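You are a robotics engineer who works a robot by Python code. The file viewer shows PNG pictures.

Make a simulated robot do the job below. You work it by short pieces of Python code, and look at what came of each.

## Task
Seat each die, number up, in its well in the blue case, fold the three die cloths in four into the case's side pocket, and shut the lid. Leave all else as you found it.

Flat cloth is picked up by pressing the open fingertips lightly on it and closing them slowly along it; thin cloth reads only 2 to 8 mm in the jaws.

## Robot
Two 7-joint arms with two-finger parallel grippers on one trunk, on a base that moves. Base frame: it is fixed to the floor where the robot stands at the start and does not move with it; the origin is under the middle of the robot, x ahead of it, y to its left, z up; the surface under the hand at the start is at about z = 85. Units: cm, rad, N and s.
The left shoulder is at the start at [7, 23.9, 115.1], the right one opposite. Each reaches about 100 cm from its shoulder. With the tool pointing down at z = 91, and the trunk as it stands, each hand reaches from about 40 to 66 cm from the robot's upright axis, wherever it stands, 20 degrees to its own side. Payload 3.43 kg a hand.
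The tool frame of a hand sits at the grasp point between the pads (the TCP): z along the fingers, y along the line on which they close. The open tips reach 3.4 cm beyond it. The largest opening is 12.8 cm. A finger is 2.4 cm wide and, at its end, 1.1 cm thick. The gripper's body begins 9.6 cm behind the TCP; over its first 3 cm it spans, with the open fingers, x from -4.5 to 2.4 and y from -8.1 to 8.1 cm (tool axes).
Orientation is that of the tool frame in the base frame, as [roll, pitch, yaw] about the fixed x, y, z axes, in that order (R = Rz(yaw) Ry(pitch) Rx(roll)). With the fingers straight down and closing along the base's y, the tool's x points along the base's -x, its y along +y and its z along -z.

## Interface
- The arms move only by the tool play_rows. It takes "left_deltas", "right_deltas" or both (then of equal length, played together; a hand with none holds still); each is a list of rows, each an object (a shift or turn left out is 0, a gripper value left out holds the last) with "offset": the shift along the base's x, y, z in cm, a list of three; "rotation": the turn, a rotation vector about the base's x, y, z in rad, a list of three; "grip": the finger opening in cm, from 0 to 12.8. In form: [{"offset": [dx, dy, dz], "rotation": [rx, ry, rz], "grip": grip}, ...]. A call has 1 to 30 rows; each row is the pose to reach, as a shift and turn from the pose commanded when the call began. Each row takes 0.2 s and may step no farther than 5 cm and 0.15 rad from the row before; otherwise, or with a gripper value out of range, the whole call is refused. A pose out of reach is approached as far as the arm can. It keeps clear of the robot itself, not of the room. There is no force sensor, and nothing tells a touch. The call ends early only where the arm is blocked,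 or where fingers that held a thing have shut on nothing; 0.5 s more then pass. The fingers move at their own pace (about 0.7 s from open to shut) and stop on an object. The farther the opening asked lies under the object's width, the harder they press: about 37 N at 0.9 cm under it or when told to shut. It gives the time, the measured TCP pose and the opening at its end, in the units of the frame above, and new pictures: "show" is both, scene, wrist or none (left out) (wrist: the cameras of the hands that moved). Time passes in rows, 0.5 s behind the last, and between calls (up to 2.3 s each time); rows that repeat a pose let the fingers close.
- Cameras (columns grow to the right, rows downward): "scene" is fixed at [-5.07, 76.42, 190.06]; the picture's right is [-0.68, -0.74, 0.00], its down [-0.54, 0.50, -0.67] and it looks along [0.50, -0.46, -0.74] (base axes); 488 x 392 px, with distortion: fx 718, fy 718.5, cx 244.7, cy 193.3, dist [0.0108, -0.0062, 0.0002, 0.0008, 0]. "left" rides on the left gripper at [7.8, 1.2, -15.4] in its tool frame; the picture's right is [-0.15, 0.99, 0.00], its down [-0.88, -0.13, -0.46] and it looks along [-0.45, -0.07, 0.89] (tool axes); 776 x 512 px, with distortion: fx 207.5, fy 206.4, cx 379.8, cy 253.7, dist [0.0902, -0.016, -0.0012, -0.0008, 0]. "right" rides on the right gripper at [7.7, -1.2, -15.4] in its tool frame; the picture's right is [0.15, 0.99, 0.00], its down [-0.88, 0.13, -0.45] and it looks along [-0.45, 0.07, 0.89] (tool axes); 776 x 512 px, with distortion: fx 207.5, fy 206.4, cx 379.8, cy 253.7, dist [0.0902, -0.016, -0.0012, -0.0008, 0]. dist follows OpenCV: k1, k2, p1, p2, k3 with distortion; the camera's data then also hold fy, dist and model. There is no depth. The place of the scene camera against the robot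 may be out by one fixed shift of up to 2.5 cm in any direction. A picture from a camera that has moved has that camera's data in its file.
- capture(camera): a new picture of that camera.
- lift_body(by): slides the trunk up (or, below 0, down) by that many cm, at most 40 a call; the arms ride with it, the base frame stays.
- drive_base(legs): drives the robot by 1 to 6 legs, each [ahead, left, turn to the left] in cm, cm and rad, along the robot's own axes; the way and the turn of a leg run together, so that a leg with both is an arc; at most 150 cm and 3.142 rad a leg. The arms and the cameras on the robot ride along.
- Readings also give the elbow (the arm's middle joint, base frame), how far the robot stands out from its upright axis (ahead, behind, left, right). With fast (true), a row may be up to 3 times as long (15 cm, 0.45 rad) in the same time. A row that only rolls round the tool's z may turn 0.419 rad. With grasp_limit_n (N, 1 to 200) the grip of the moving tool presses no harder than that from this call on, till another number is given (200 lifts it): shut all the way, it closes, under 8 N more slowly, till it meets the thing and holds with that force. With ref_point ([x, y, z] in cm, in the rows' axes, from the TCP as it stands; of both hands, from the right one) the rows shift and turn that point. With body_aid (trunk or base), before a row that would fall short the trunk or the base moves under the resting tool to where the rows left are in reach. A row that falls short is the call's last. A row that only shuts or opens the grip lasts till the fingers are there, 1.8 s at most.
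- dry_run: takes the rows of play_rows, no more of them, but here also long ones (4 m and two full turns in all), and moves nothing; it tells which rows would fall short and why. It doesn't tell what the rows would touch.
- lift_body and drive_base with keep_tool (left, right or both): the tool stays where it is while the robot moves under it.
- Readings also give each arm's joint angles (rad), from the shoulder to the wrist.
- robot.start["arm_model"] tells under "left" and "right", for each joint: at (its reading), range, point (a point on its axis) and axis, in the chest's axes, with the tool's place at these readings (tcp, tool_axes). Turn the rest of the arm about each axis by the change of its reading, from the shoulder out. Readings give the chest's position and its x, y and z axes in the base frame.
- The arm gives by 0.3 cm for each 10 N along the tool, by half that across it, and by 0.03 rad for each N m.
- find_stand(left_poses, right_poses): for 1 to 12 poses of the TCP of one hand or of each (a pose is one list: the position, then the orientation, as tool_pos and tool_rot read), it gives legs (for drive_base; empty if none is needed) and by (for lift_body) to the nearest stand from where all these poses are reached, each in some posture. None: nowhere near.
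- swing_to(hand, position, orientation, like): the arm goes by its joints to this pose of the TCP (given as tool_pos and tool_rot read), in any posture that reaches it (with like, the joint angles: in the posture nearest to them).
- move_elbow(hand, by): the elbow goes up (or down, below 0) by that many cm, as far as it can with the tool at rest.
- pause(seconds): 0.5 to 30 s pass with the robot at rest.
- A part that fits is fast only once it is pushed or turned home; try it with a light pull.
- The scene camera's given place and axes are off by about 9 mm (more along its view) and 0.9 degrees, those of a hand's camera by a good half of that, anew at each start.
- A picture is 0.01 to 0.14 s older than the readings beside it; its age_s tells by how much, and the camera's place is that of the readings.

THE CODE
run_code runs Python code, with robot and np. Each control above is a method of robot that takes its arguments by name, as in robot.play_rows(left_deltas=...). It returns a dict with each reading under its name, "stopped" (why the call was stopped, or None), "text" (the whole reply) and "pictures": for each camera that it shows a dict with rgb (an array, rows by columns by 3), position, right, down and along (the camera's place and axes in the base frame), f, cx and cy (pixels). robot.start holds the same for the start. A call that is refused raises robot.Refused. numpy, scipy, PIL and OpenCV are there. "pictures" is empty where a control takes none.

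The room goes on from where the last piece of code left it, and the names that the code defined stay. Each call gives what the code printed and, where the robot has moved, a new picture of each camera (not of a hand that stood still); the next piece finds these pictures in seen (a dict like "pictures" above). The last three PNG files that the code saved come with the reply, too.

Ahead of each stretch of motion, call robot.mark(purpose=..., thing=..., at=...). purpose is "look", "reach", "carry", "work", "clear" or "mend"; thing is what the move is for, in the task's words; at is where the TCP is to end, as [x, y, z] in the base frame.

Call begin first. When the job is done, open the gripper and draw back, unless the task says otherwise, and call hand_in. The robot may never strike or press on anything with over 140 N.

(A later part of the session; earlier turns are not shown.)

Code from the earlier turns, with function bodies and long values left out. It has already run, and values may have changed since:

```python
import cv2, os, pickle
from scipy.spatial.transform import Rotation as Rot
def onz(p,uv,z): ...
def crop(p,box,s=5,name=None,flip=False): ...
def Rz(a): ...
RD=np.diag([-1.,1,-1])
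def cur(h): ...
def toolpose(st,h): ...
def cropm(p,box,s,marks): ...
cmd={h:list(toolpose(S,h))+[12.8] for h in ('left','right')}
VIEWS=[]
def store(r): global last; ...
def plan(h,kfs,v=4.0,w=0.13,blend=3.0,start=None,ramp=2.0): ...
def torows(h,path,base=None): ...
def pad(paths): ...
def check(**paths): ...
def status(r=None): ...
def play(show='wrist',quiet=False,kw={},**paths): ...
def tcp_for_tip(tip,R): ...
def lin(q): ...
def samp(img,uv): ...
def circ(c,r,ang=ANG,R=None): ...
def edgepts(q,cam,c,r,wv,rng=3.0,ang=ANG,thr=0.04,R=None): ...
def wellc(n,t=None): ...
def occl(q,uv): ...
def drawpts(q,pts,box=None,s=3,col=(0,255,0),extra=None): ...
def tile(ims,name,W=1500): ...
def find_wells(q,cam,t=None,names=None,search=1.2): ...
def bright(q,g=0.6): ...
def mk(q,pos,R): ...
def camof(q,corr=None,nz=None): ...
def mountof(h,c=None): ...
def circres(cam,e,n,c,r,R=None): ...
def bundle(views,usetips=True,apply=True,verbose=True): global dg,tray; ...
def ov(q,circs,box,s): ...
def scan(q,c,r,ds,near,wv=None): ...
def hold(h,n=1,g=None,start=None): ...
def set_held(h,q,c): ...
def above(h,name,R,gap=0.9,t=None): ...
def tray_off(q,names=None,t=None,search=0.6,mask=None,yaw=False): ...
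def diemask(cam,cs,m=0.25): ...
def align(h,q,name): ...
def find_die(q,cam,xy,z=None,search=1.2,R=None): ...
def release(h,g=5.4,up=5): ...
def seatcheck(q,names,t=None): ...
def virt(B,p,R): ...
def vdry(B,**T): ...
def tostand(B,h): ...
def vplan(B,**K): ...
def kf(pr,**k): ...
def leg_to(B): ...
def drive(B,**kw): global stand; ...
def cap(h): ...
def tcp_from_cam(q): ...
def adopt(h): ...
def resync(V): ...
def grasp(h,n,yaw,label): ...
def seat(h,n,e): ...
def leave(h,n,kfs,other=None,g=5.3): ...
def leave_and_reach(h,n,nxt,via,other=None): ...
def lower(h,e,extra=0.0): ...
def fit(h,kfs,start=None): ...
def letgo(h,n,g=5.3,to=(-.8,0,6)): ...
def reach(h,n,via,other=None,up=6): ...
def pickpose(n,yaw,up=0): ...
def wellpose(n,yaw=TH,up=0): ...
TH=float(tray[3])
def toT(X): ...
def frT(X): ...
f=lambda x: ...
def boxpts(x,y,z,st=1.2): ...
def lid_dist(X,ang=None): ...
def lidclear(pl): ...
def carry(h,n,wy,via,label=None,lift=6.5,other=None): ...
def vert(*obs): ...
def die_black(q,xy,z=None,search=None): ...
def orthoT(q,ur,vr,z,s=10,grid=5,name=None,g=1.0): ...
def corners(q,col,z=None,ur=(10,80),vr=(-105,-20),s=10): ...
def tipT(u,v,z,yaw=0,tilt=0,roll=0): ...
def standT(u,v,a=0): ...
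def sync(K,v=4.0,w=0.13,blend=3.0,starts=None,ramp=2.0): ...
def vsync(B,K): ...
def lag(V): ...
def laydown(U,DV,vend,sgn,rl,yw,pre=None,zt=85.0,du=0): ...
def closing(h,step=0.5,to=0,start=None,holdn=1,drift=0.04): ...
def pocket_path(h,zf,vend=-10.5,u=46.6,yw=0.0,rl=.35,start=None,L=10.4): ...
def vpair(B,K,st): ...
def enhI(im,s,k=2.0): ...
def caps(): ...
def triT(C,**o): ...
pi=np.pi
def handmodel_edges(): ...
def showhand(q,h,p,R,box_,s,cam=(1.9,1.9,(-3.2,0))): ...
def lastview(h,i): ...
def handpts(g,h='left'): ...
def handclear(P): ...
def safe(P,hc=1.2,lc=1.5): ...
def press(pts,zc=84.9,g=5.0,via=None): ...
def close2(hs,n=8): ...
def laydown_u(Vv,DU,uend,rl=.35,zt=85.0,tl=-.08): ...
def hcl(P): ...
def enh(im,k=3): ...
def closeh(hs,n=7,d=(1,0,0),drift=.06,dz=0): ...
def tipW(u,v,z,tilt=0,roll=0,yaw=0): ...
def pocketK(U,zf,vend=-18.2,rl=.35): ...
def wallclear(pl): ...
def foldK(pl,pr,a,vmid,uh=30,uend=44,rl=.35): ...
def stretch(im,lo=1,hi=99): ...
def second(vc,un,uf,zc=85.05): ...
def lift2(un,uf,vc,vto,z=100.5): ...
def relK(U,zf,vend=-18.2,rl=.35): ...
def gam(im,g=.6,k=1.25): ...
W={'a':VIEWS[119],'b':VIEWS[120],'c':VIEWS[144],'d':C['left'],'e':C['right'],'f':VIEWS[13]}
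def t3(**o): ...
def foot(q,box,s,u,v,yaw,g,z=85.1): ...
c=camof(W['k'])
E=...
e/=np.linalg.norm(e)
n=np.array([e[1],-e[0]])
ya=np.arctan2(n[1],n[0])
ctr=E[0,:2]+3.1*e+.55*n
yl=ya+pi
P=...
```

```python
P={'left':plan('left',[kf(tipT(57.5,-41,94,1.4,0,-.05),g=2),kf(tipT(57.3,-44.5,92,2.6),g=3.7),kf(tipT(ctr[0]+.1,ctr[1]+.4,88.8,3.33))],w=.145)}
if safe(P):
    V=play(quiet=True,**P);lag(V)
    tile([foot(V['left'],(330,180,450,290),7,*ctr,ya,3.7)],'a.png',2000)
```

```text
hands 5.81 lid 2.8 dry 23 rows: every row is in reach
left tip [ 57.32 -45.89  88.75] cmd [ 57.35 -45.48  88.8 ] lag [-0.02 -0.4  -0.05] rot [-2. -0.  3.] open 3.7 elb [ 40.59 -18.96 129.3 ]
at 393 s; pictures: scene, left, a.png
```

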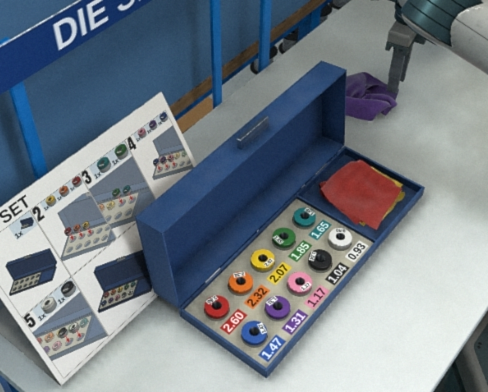

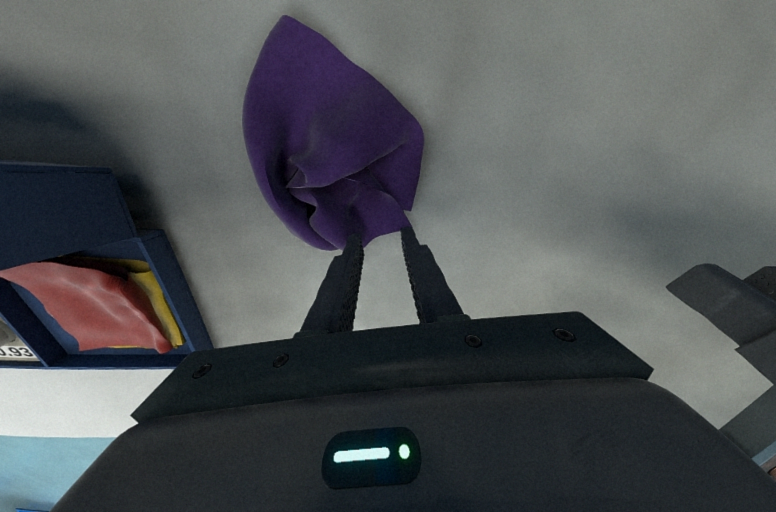

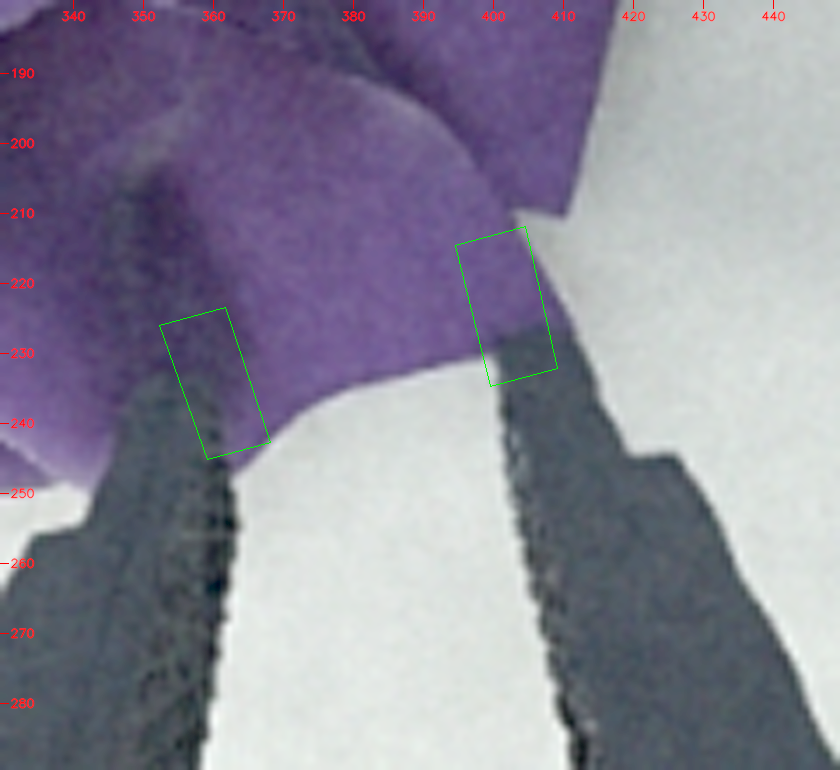

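```python
c2=ctr-.25*e+[.02,.4]
P={'left':plan('left',[kf(tipT(*c2,87.4,yl),v=1.2,b=.5),kf(tipT(*c2,85.7,yl),v=1.2,b=0),kf(tipT(*c2,84.9,yl),v=.4)])}
if safe(P):
    V=play(quiet=True,**P);lag(V)
    C=caps()
    tile([gam(crop(C['left'],(310,160,460,290),5)),gam(crop(C['right'],(485,190,655,320),5))],'a.png',2000)
```

```text
hands 5.64 lid 14.1 dry 7 rows: every row is in reach
left tip [ 57.32 -46.12  85.15] cmd [ 57.35 -45.72  84.9 ] lag [-0.03 -0.4   0.25] rot [-3.  2.  2.] open 3.7 elb [ 41.14 -20.05 127.8 ]
at 394 s; pictures: scene, left, a.png
```

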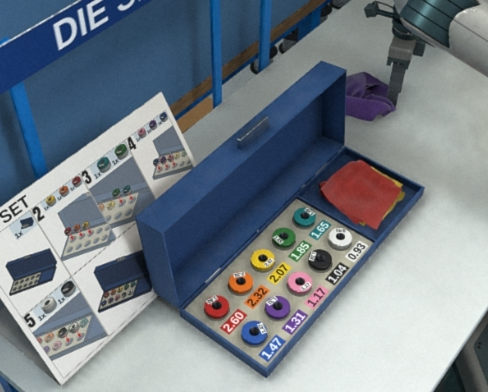

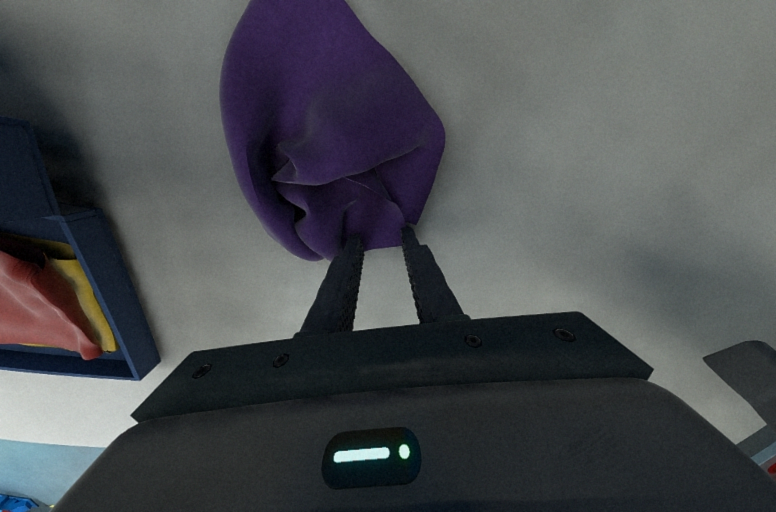

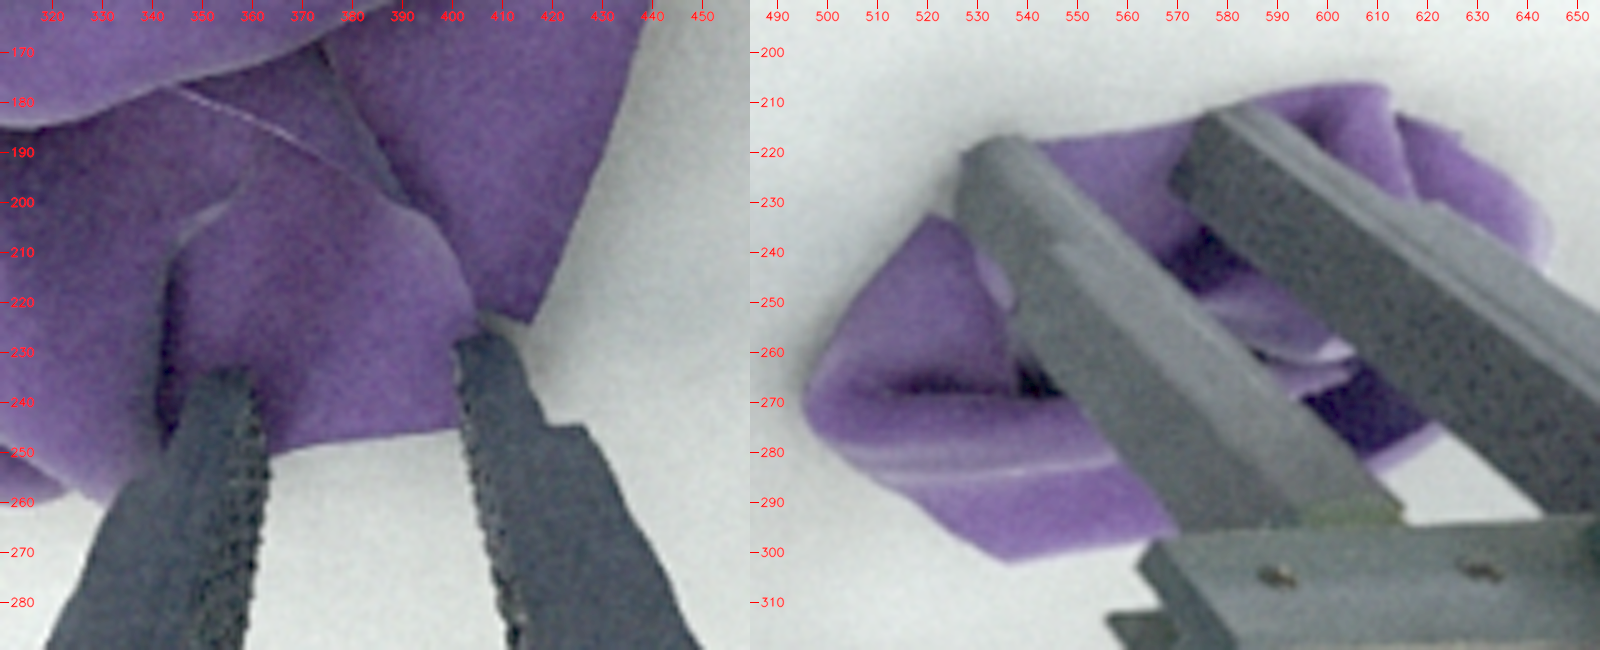

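```python
Pc=closeh(('left',),n=6,d=(-n[0],-n[1],0),drift=.1)
st=Pc['left'][-1];Pc['left'][-1]=(st[0]+[0,0,.1],st[1],0)
V=play(quiet=True,**Pc);lag(V)
C=caps()
tile([gam(crop(C['left'],(310,160,460,290),5)),gam(crop(C['right'],(485,190,655,320),5))],'a.png',2000)
```

```text
left tip [ 56.89 -46.32  85.17] cmd [ 56.78 -45.91  85.  ] lag [ 0.12 -0.41  0.17] rot [-4. -2. -3.] open 0.72 elb [ 41.14 -20.05 128.1 ]
at 401 s; pictures: scene, left, a.png
```

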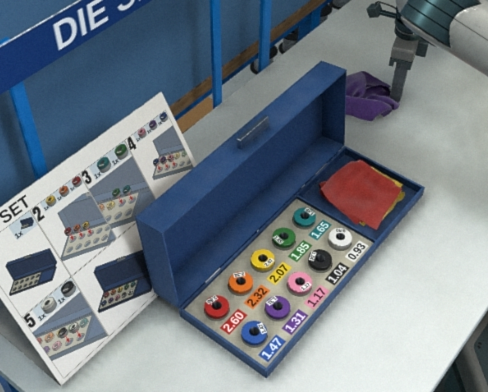

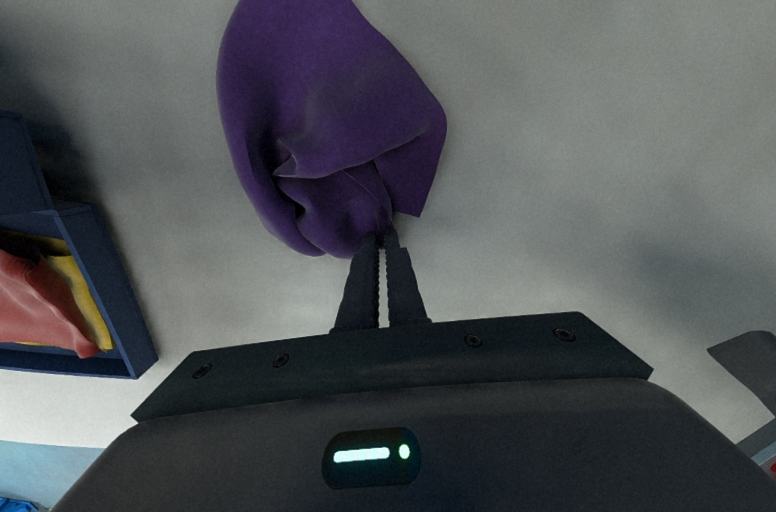

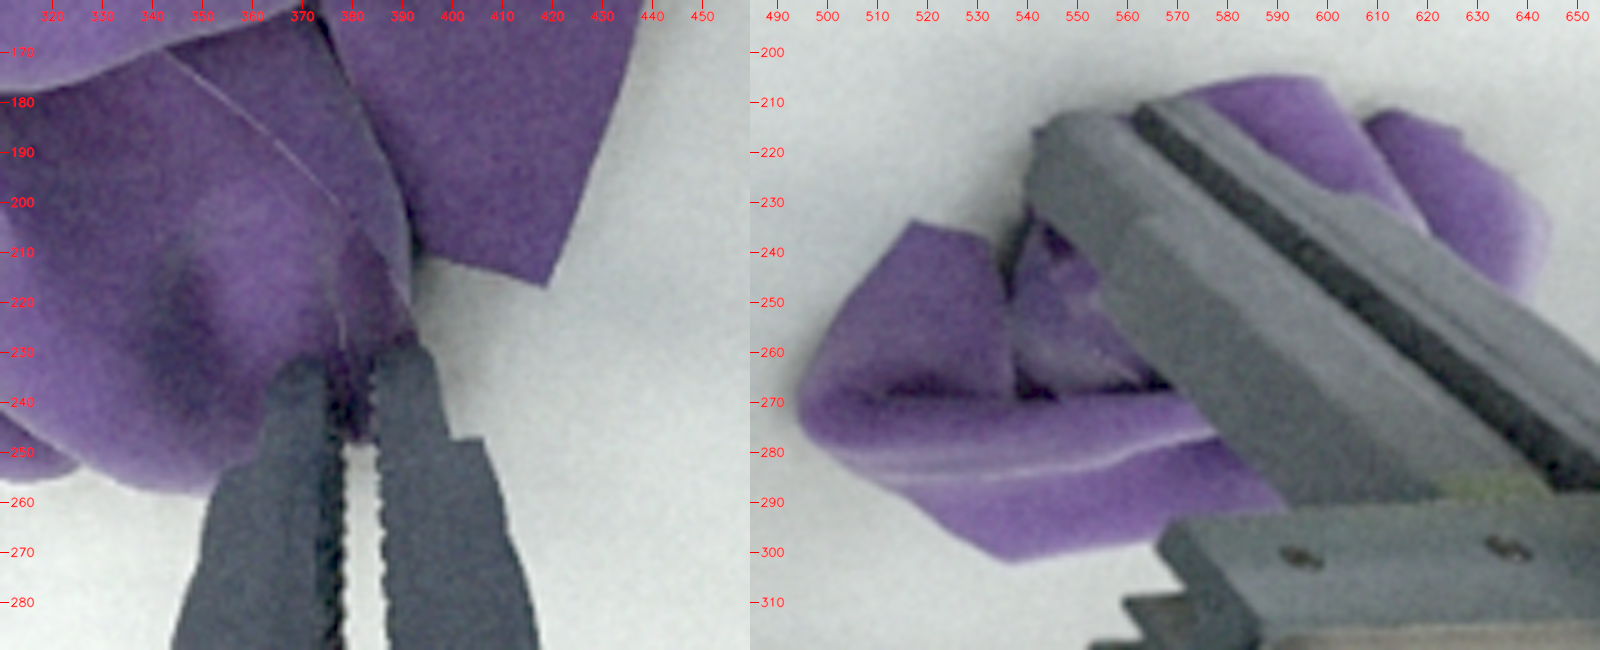

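```python
robot.mark(purpose='work',thing='purple die cloth',at=list(tipT(55,-35.5,95,2.7)[0]))
K={'left':[kf(tipT(56.5,-45.6,88,3.42),v=1.2),kf(tipT(55.5,-42,93,3.1),v=2),kf(tipT(55,-35.5,95,2.7),v=2)],
   'right':[kf(tipT(58.5,-68,94,-.2,.22)),kf(tipT(60.5,-65,93.5,-.75,.12),g=3.7),kf(tipT(62.4,-59,92,-1.35,-.05))]}
P=sync(K);print(hcl(P))
for yl_,ul in [(2.7,55),(pi,55),(2.7,53),(2.2,53)]:
    print(hcl({'left':[tipT(ul,-35.5,95,yl_)+(0,)]*2,'right':[tipT(62.45,-48.1,85,-pi/2,-.08)+(3.7,),tipT(62.45,-48.1,89,-pi/2,-.08)+(3.7,)]}))
if safe(P):
    V=play(quiet=True,**P);lag(V)
    C=caps()
    tile([gam(crop(C['left'],(280,100,500,300),4)),gam(crop(C['right'],(280,40,500,240),4))],'a.png',2000)
```

```text
[6.2 5.7 5.1 4.8 4.8 5.2 5.6 4.6 4.2 4.  5.4 6.6 7.2 7.2]
[3.3 1.1]
[2.3 1.8]
[3.4 1.1]
[2.6 1.1]
hands 4.01 lid 4.9 dry 14 rows: every row is in reach
right tip [ 62.63 -58.95  92.05] cmd [ 62.4 -59.   92. ] lag [0.23 0.05 0.05] rot [ 1.  3. -4.] open 3.7 elb [ 39.58 -83.38 129.1 ]
left tip [ 54.85 -35.82  94.98] cmd [ 55.  -35.5  95. ] lag [-0.15 -0.32 -0.02] rot [-1.  4. -1.] open 0.19 elb [ 36.43  -8.65 131.8 ]
at 405 s; pictures: scene, right, left, a.png
```

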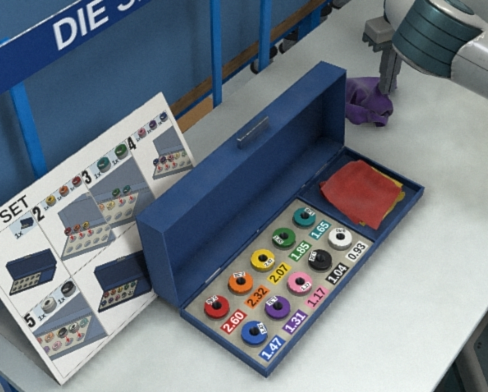

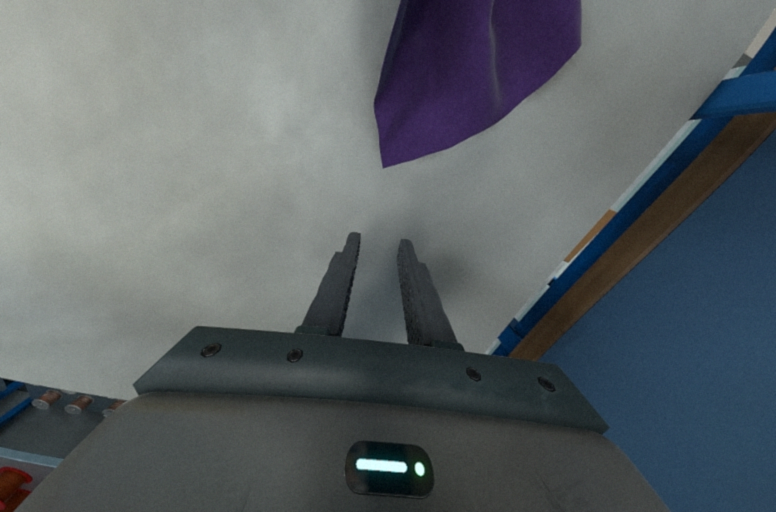

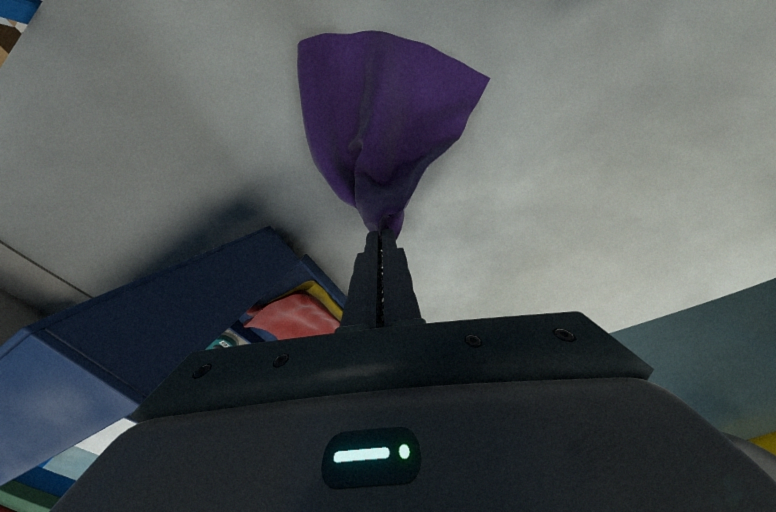

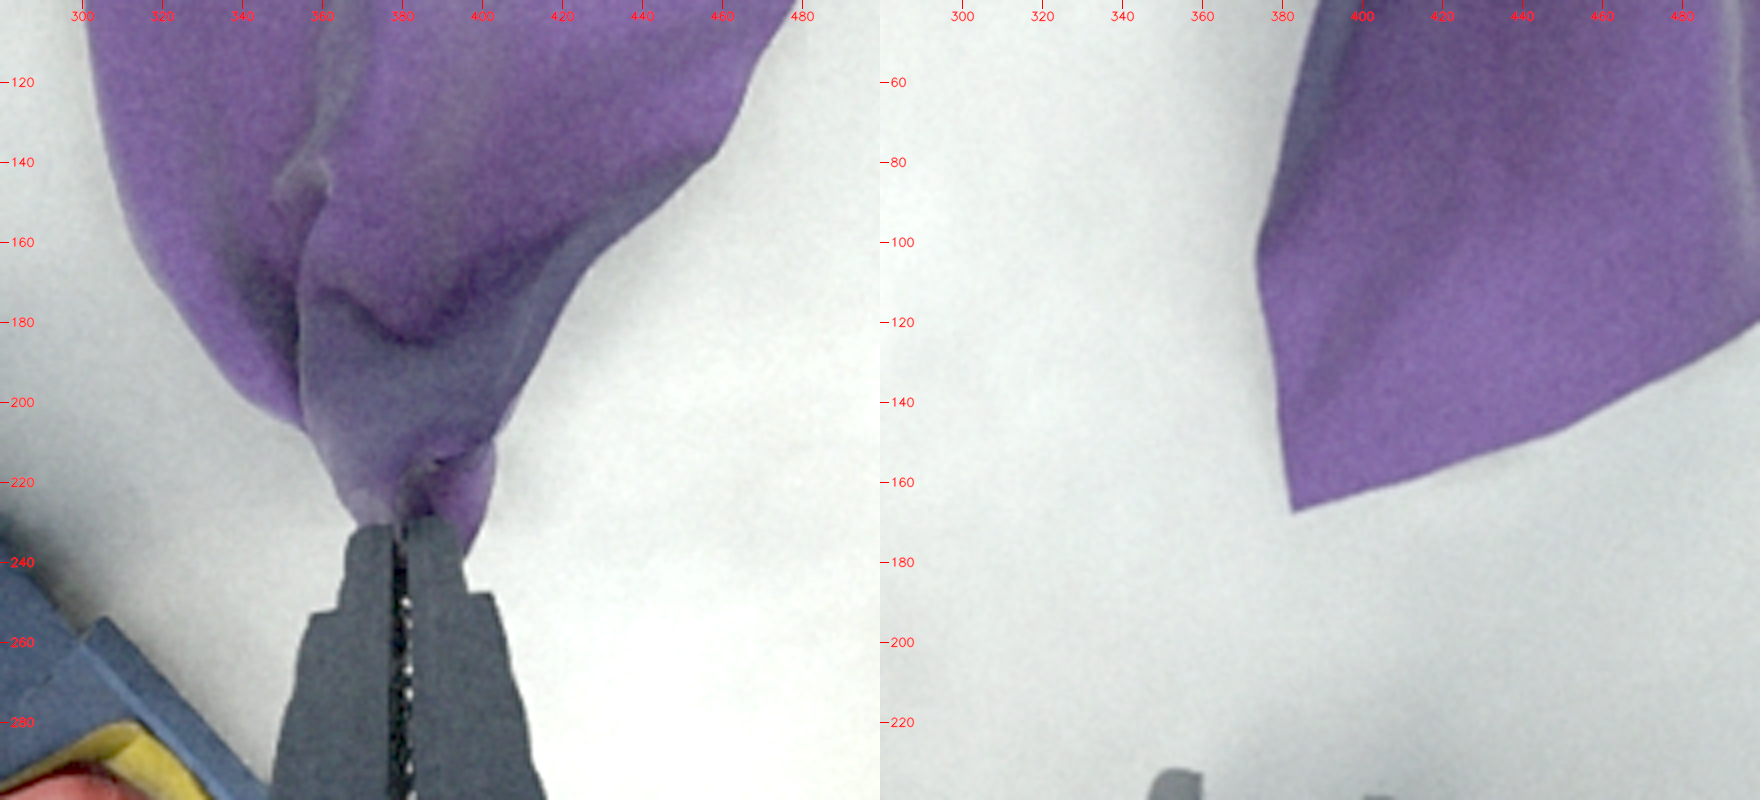

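```python
W['m']=C['left'];W['n']=C['right'];W['s']=C['scene']
print('B',t3(m=(490,78),n=(382.5,167.5)))
print('kink',t3(m=(458.5,138),n=(373.5,103)))
print('D',t3(m=(299,42),n=(581,45)))
tile([gam(orthoT(W[k],(51,77),(-55,-30),85.2,28,2)) for k in 'mn'],'a.png')
tile([gam(crop(W['m'],(285,20,505,250),4)),gam(crop(W['n'],(360,0,600,180),4)),gam(crop(W['s'],(335,45,410,140),6))],'b.png',1900)
```

```text
B (array([ 60.41, -52.43,  85.7 ]), [array([-0.2, -1.7]), array([-1.1, -0.7])])
kink (array([ 57.61, -47.67,  86.64]), [array([-0.5, -1.8]), array([-1.8, -1.3])])
D (array([ 72.41, -38.43,  86.56]), [array([-1.1, -2.6]), array([-1.7, -1. ])])
at 405 s; pictures: a.png, b.png
```

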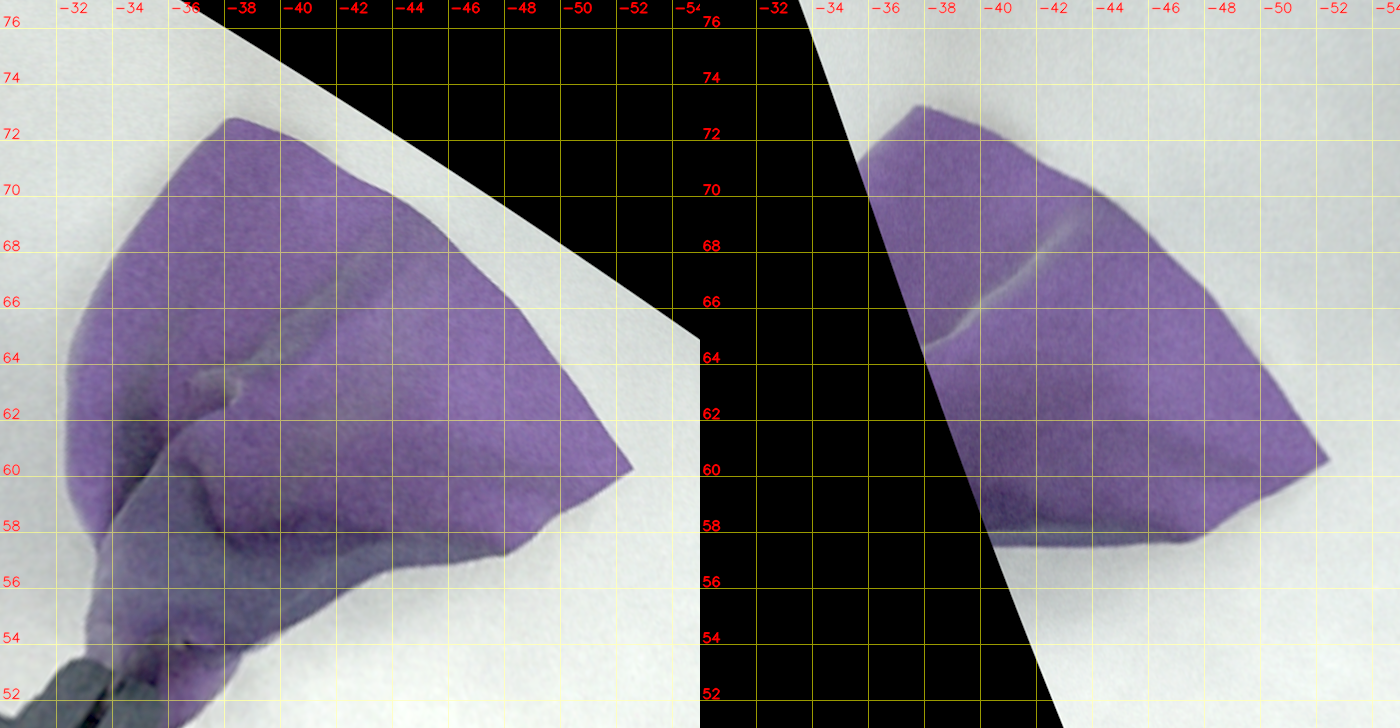

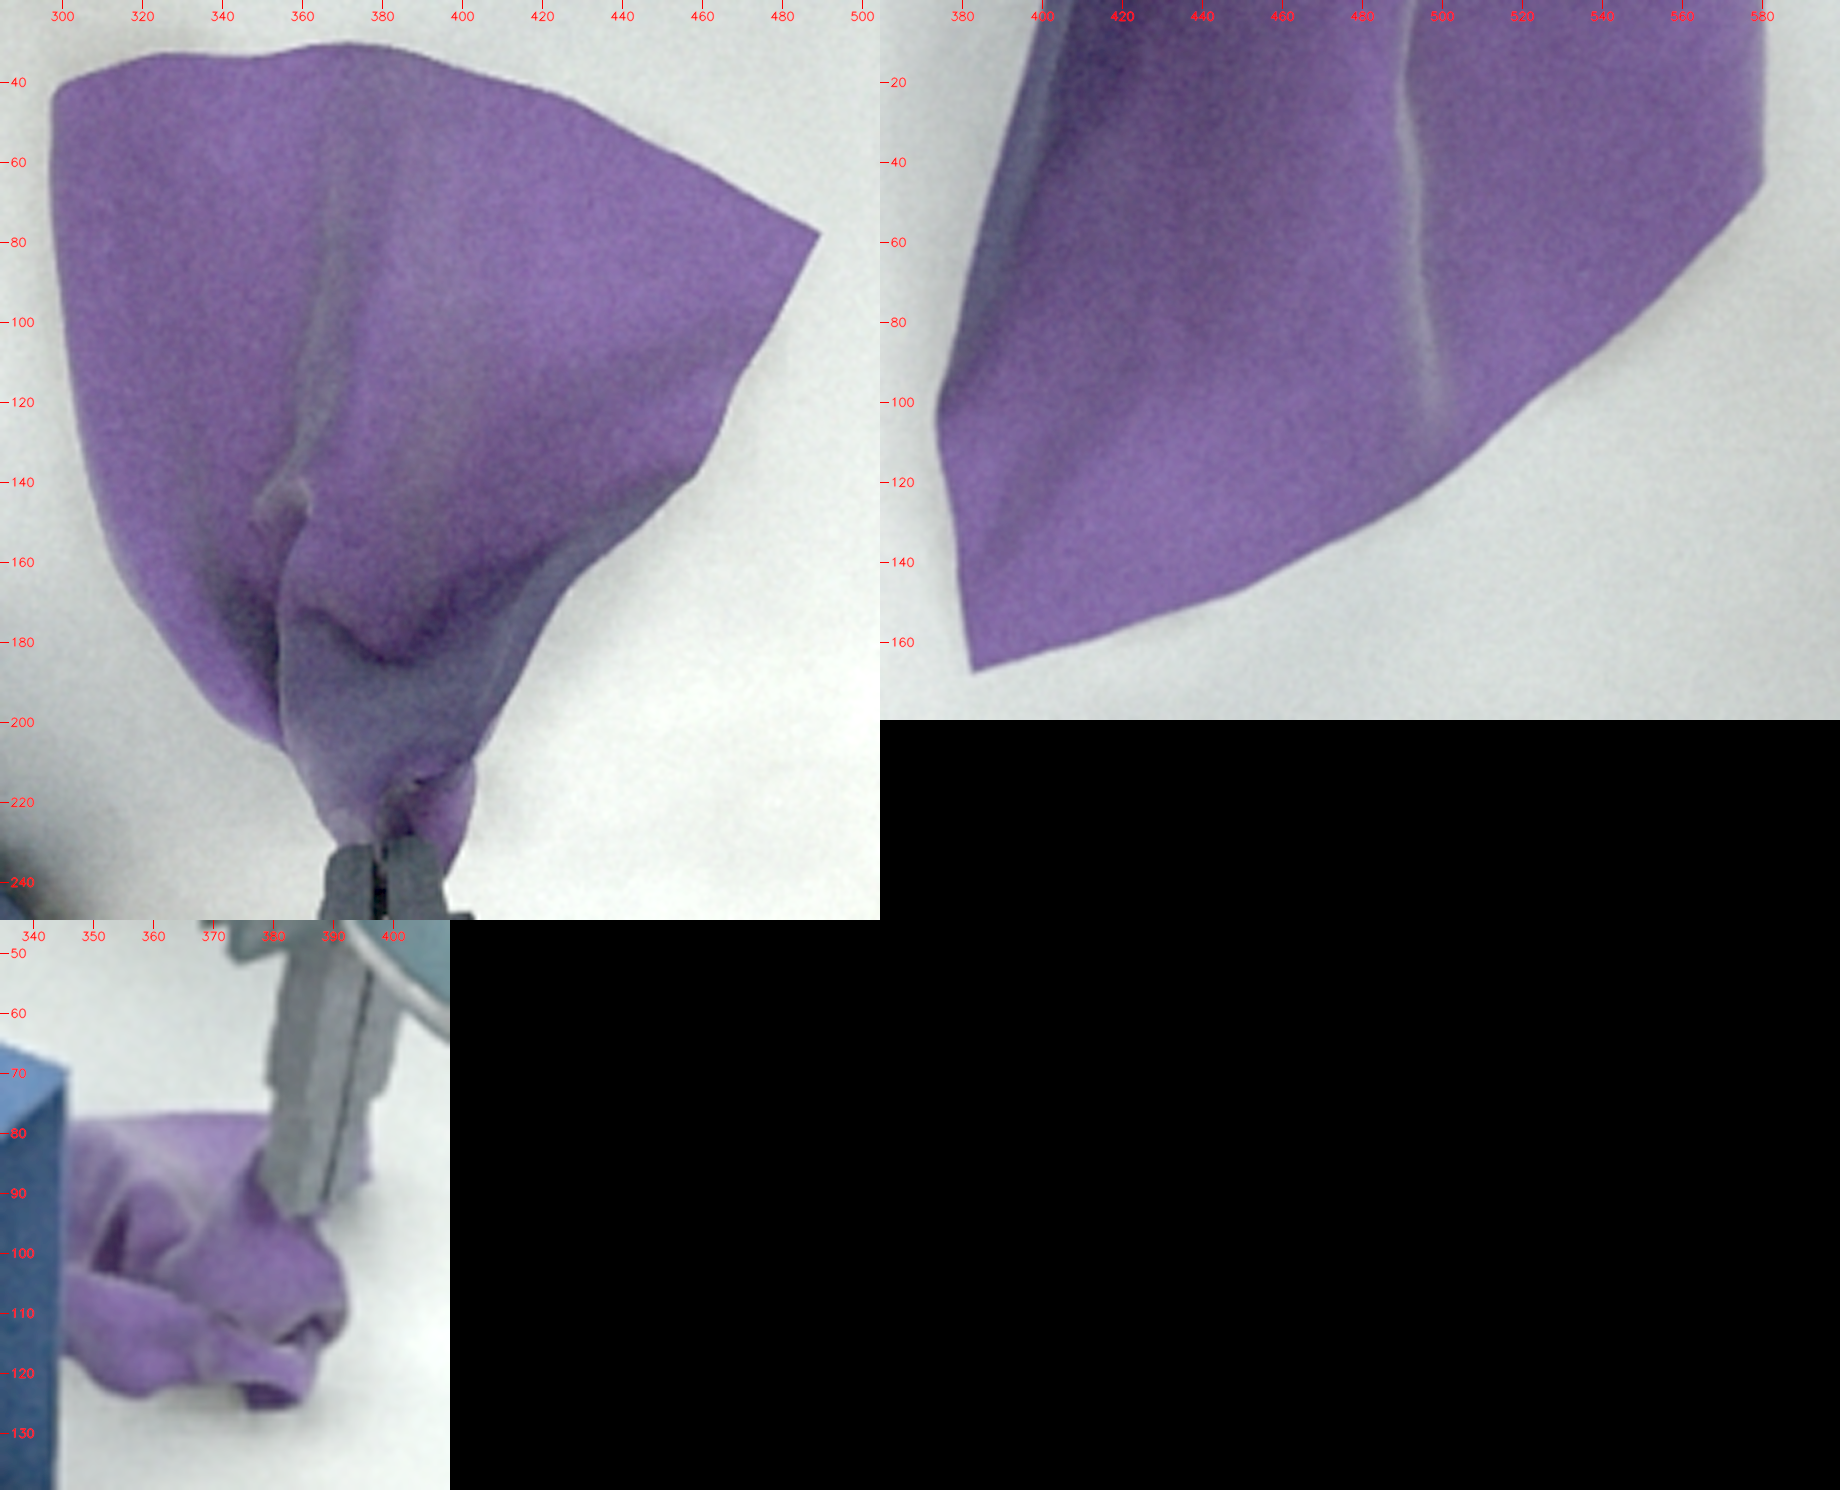

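```python
c=camof(W['n'])
E=np.array([toT(np.ravel(onz(c,np.array(uv,float),85.15))) for uv in [(382.5,167.5),(420,156.5),(450,147)]]);print(E)
e=(E[2]-E[0])[:2];e/=np.linalg.norm(e);n=np.array([-e[1],e[0]]);yr=np.arctan2(n[1],n[0])-pi
ctr=E[0,:2]+2.85*e+.55*n;print(ctr,yr);c2=ctr-[.13,0]
P={'right':plan('right',[kf(tipT(*c2,88.5,yr),v=2.5,b=2),kf(tipT(*c2,85.7,yr),v=1.3,b=0),kf(tipT(*c2,84.9,yr),v=.4)])}
robot.mark(purpose='reach',thing='purple die cloth',at=list(P['right'][-1][0]))
if safe(P):
    V=play(quiet=True,**P);lag(V)
    C=caps()
    tile([gam(crop(C['right'],(310,160,460,290),5)),gam(crop(C['left'],(400,30,550,160),5))],'a.png',2000)
```

```text
[[ 60.57 -52.46  85.15]
 [ 64.03 -50.    85.15]
 [ 66.63 -48.09  85.15]]
[ 62.56 -50.35] -0.9467653594561627
hands 0.53 lid 17.6 dry 10 rows: every row is in reach
at 405 s; pictures: scene
```

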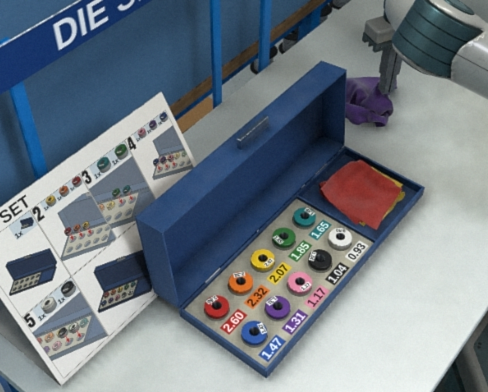

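```python
print(hcl({'left':[tuple(cmd['left'])],**P}))
P={'right':plan('right',[kf(tipT(c2[0],c2[1]-3.5,87.4,yr-.08),v=2.5,b=2),kf(tipT(*c2,86.6,yr),v=1.8,b=.8),kf(tipT(*c2,85.7,yr),v=1,b=0),kf(tipT(*c2,84.9,yr),v=.4)])}
print(hcl({'left':[tuple(cmd['left'])],**P}))
if safe(P):
    V=play(quiet=True,**P);lag(V)
    C=caps()
    tile([gam(crop(C['right'],(310,160,460,290),5)),gam(crop(C['left'],(400,30,550,160),5))],'a.png',2000)
```

```text
[6.6 4.9 3.1 1.7 0.5 0.6 0.6 0.8 1.  1.1]
[6.7 5.3 4.2 2.6 1.3 0.7 0.6 0.8 1.  1.1]
hands 0.62 lid 17.6 dry 10 rows: every row is in reach
at 405 s; pictures: scene
```

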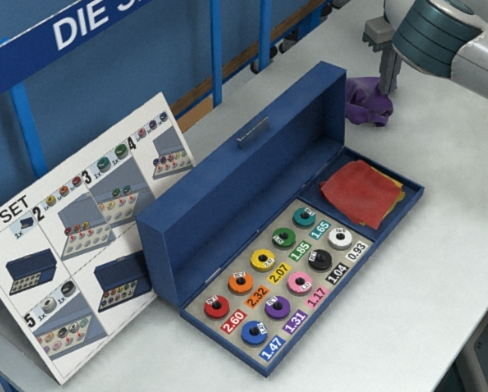

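```python
def tipL(u,v,z,yaw,tu=0,tv=0):
    # fingers point toward +u by tu and toward +v by tv (table axes), whatever the yaw
    R=Rz(TH)@Rot.from_rotvec([tv,-tu,0]).as_matrix()@Rz(yaw)@RD
    return tcp_for_tip(frT([u,v,z]),R),R
for yw in (2.7,2.3,1.9):
  for tu,tv in((0,0),(.15,0),(.25,0),(.15,-.1),(.25,-.1)):
    pl=tipL(55,-35.5,95,yw,tu,tv)+(0,)
    print(yw,tu,tv,hcl({'left':[pl]*2,'right':[tipT(*c2,85,yr)+(3.7,),tipT(*c2,88.5,yr)+(3.7,)]}),round(lidclear([pl]),1))
```

```text
2.7 0 0 [1.  0.8] 4.9
2.7 0.15 0 [2.2 2.1] 5.8
2.7 0.25 0 [3.2 3.2] 6.4
2.7 0.15 -0.1 [3.  2.7] 4.4
2.7 0.25 -0.1 [4.  3.9] 5.0
2.3 0 0 [1.6 1.4] 5.6
2.3 0.15 0 [3.1 2.6] 5.8
2.3 0.25 0 [4.4 2.6] 6.2
2.3 0.15 -0.1 [4.6 3.5] 4.3
2.3 0.25 -0.1 [5.9 3.7] 4.7
1.9 0 0 [1.7 1.5] 7.9
1.9 0.15 0 [2.9 2.4] 8.1
1.9 0.25 0 [4.2 2.7] 8.2
1.9 0.15 -0.1 [4.7 3.3] 6.6
1.9 0.25 -0.1 [5.7 3.5] 6.7
at 405 s; pictures: none, as the robot has not moved
```

```python
Pr=plan('right',[kf(tipT(*c2,88.5,yr),v=2.5,b=2),kf(tipT(*c2,85.7,yr),v=1.3,b=0),kf(tipT(*c2,84.9,yr),v=.4)])
P={'right':Pr,'left':plan('left',[kf(tipL(55,-35.5,95,2.35,.15,-.03))])}
print(hcl(P))
if safe(P):
    V=play(quiet=True,**P);lag(V)
    C=caps()
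    tile([gam(crop(C['right'],(310,160,460,290),5)),gam(crop(C['left'],(300,30,550,250),4))],'a.png',2000)
```

```text
[6.4 4.  1.8 2.1 3.3 3.2 3.4 3.4 3.4 3.4]
hands 1.77 lid 4.9 dry 10 rows: every row is in reach
right tip [ 62.53 -50.26  85.18] cmd [ 62.43 -50.35  84.9 ] lag [0.1  0.09 0.28] rot [-1. -1. -1.] open 3.7 elb [ 42.38 -75.3  124.1 ]
left tip [ 54.86 -35.75  94.94] cmd [ 55.  -35.5  95. ] lag [-0.14 -0.25 -0.06] rot [-4.  6.  3.] open 0.19 elb [ 35.37  -6.27 131.8 ]
at 408 s; pictures: scene, right, left, a.png
```

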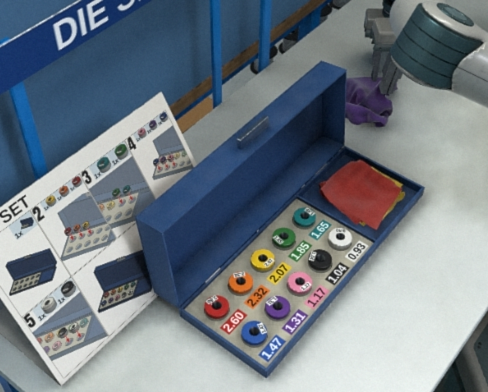

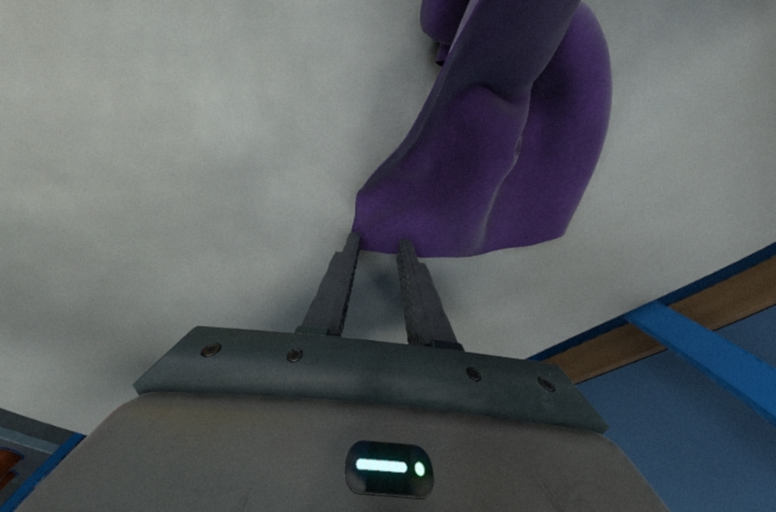

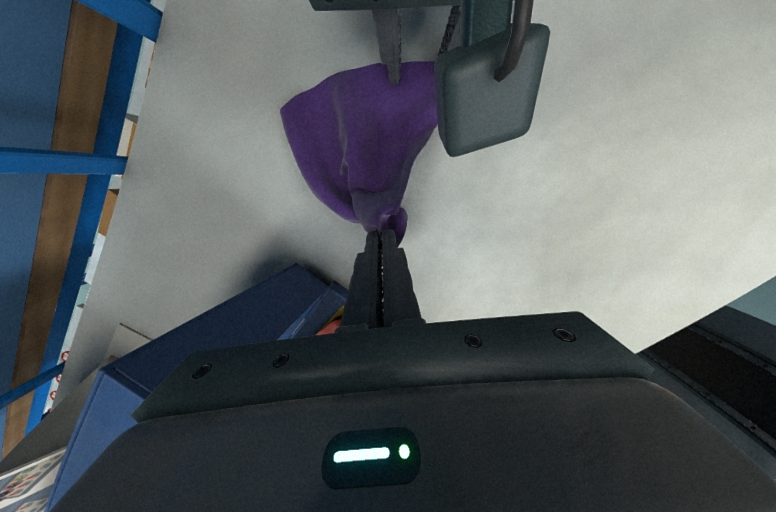

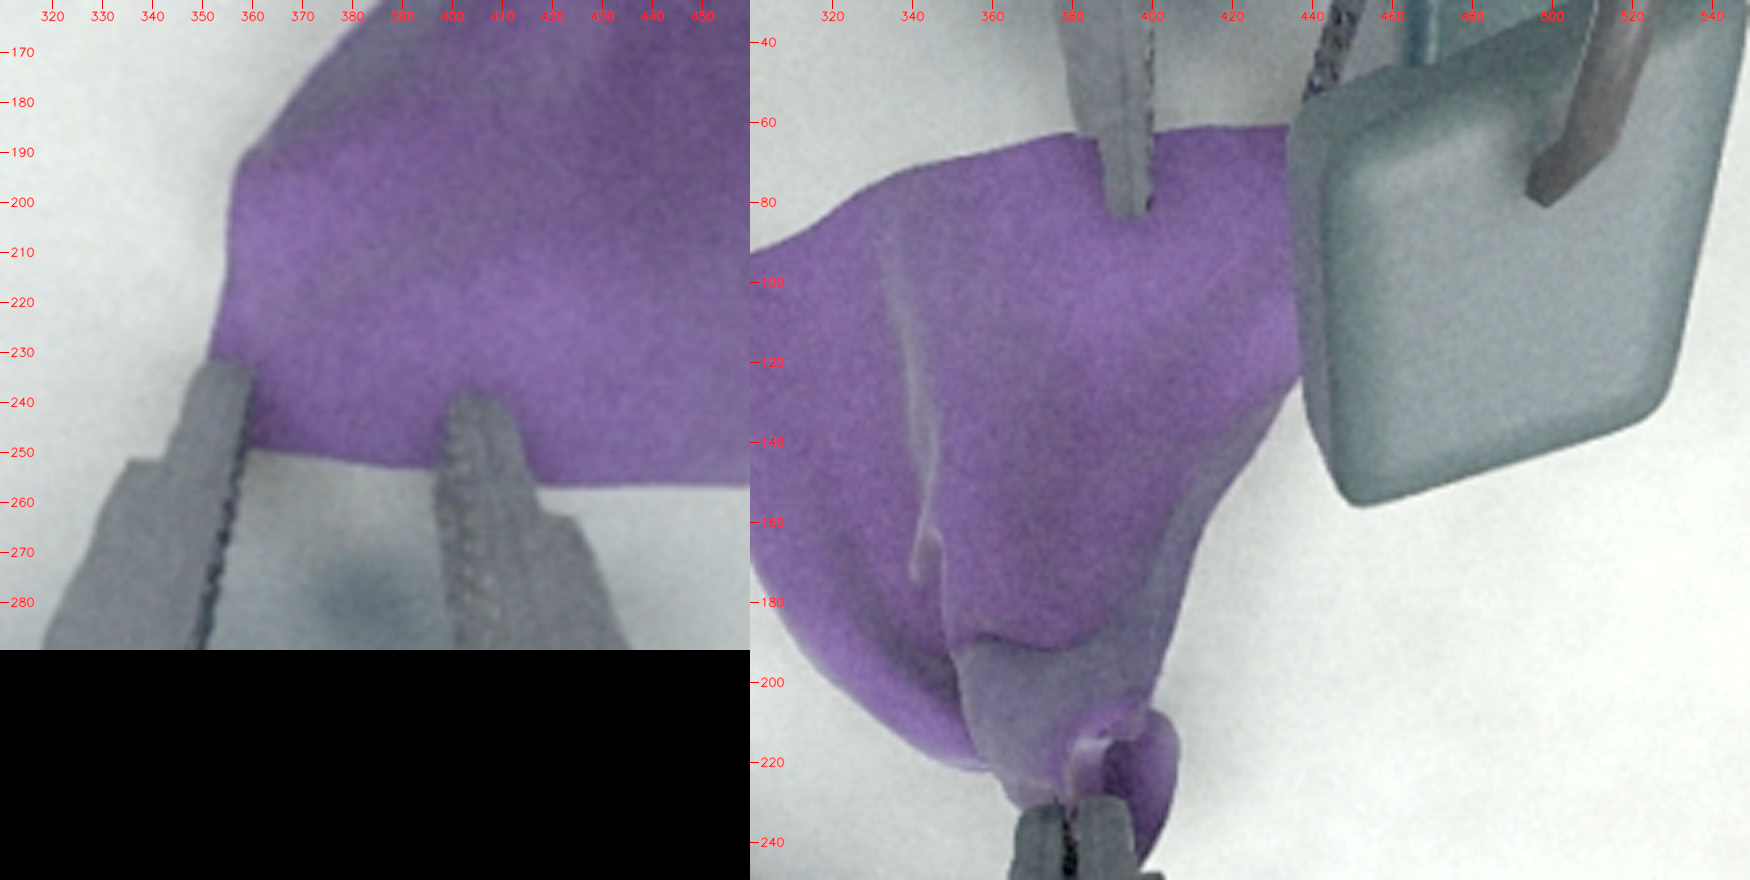

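```python
robot.mark(purpose='work',thing='purple die cloth',at=list(cmd['right'][0]))
Pc=closeh(('right',),n=6,d=(-n[0],-n[1],0),drift=.16)
st=Pc['right'][-1];Pc['right'][-1]=(st[0]+[0,0,.2],st[1],0)
V=play(quiet=True,**Pc);lag(V)
tile([gam(crop(V['right'],(310,160,460,290),5))],'a.png',2000)
```

```text
right tip [ 63.1  -51.09  85.18] cmd [ 62.99 -51.13  85.1 ] lag [0.11 0.04 0.08] rot [ 2.  0. -0.] open 0.19 elb [ 42.24 -75.59 124.4 ]
at 410 s; pictures: scene, right, a.png
```

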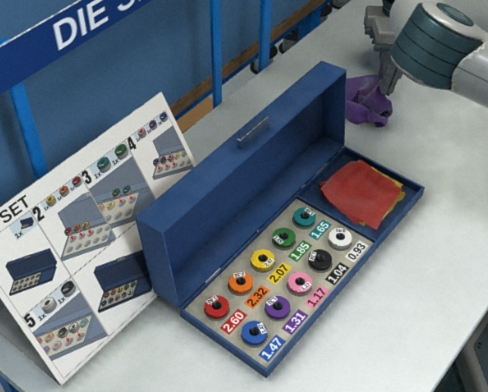

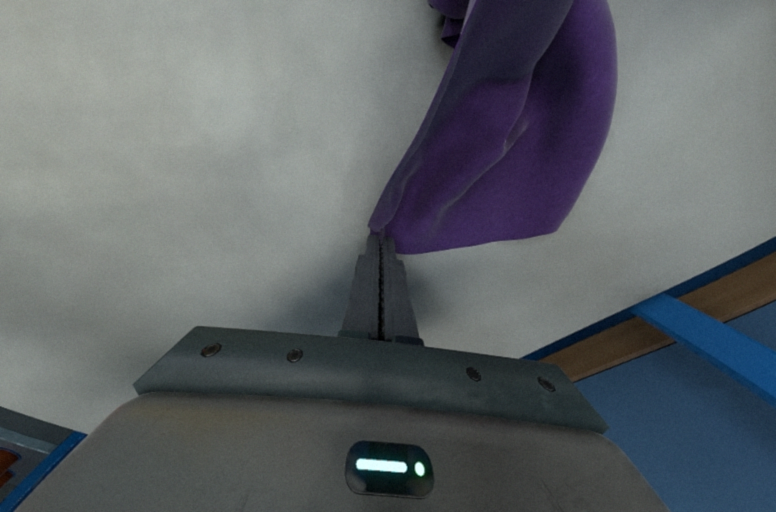

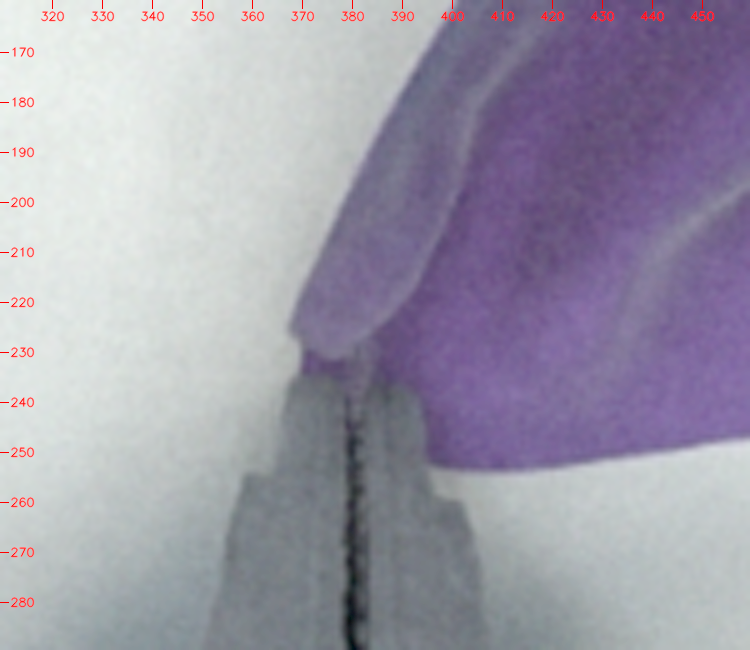

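```python
K={'left':[kf(tipL(54.5,-35.5,96,2.25,.15,-.05),v=1.5),kf(tipL(52,-35.4,100,1.9,.08,-.08),v=2.2),kf(tipT(47,-35.3,108,pi/2+.08,-.08),v=2.5),kf(tipT(40.2,-35.3,110.5,pi/2,-.08),v=2.2)],
   'right':[kf(tipT(62.6,-53.2,88.5,-1.05,-.04),v=1.5),kf(tipT(57.5,-57,97,-1.3,-.08),v=2.2),kf(tipT(48.5,-58.2,107.5,-pi/2+.08,-.08),v=2.5),kf(tipT(39.85,-58.5,110.5,-pi/2,-.08),v=2.2)]}
P=sync(K,ramp=3);print(hcl(P))
print(np.round([np.linalg.norm(a[0]+3.4*a[1][:,2]-b[0]-3.4*b[1][:,2]) for a,b in zip(P['left'],P['right'])],1))
robot.mark(purpose='work',thing='purple die cloth',at=list(P['left'][-1][0]))
if safe(P):
    V=play(quiet=True,**P);lag(V)
```

```text
[4.5 5.  5.1 4.4 3.8 3.6 3.7 4.3 4.9 5.2 5.2 5.3 5.3 5.4 5.5 5.5 5.6 5.7 5.7 5.7 5.8]
[20.2 20.3 20.5 20.7 20.9 21.2 21.5 21.8 22.2 22.4 22.5 22.6 22.6 22.8 22.9 23.  23.  23.1 23.2 23.2 23.2]
hands 3.58 lid 5.2 dry 21 rows: every row is in reach
right tip [ 40.05 -58.53 110.54] cmd [ 39.85 -58.5  110.5 ] lag [ 0.2  -0.03  0.04] rot [ 4. -0.  4.] open 0.19 elb [ 25.85 -90.98 144.6 ]
left tip [ 40.04 -35.55 110.45] cmd [ 40.2 -35.3 110.5] lag [-0.16 -0.25 -0.05] rot [-4.  7.  4.] open 0.19 elb [ 28.61  -1.34 137.3 ]
at 415 s; pictures: scene, right, left
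```

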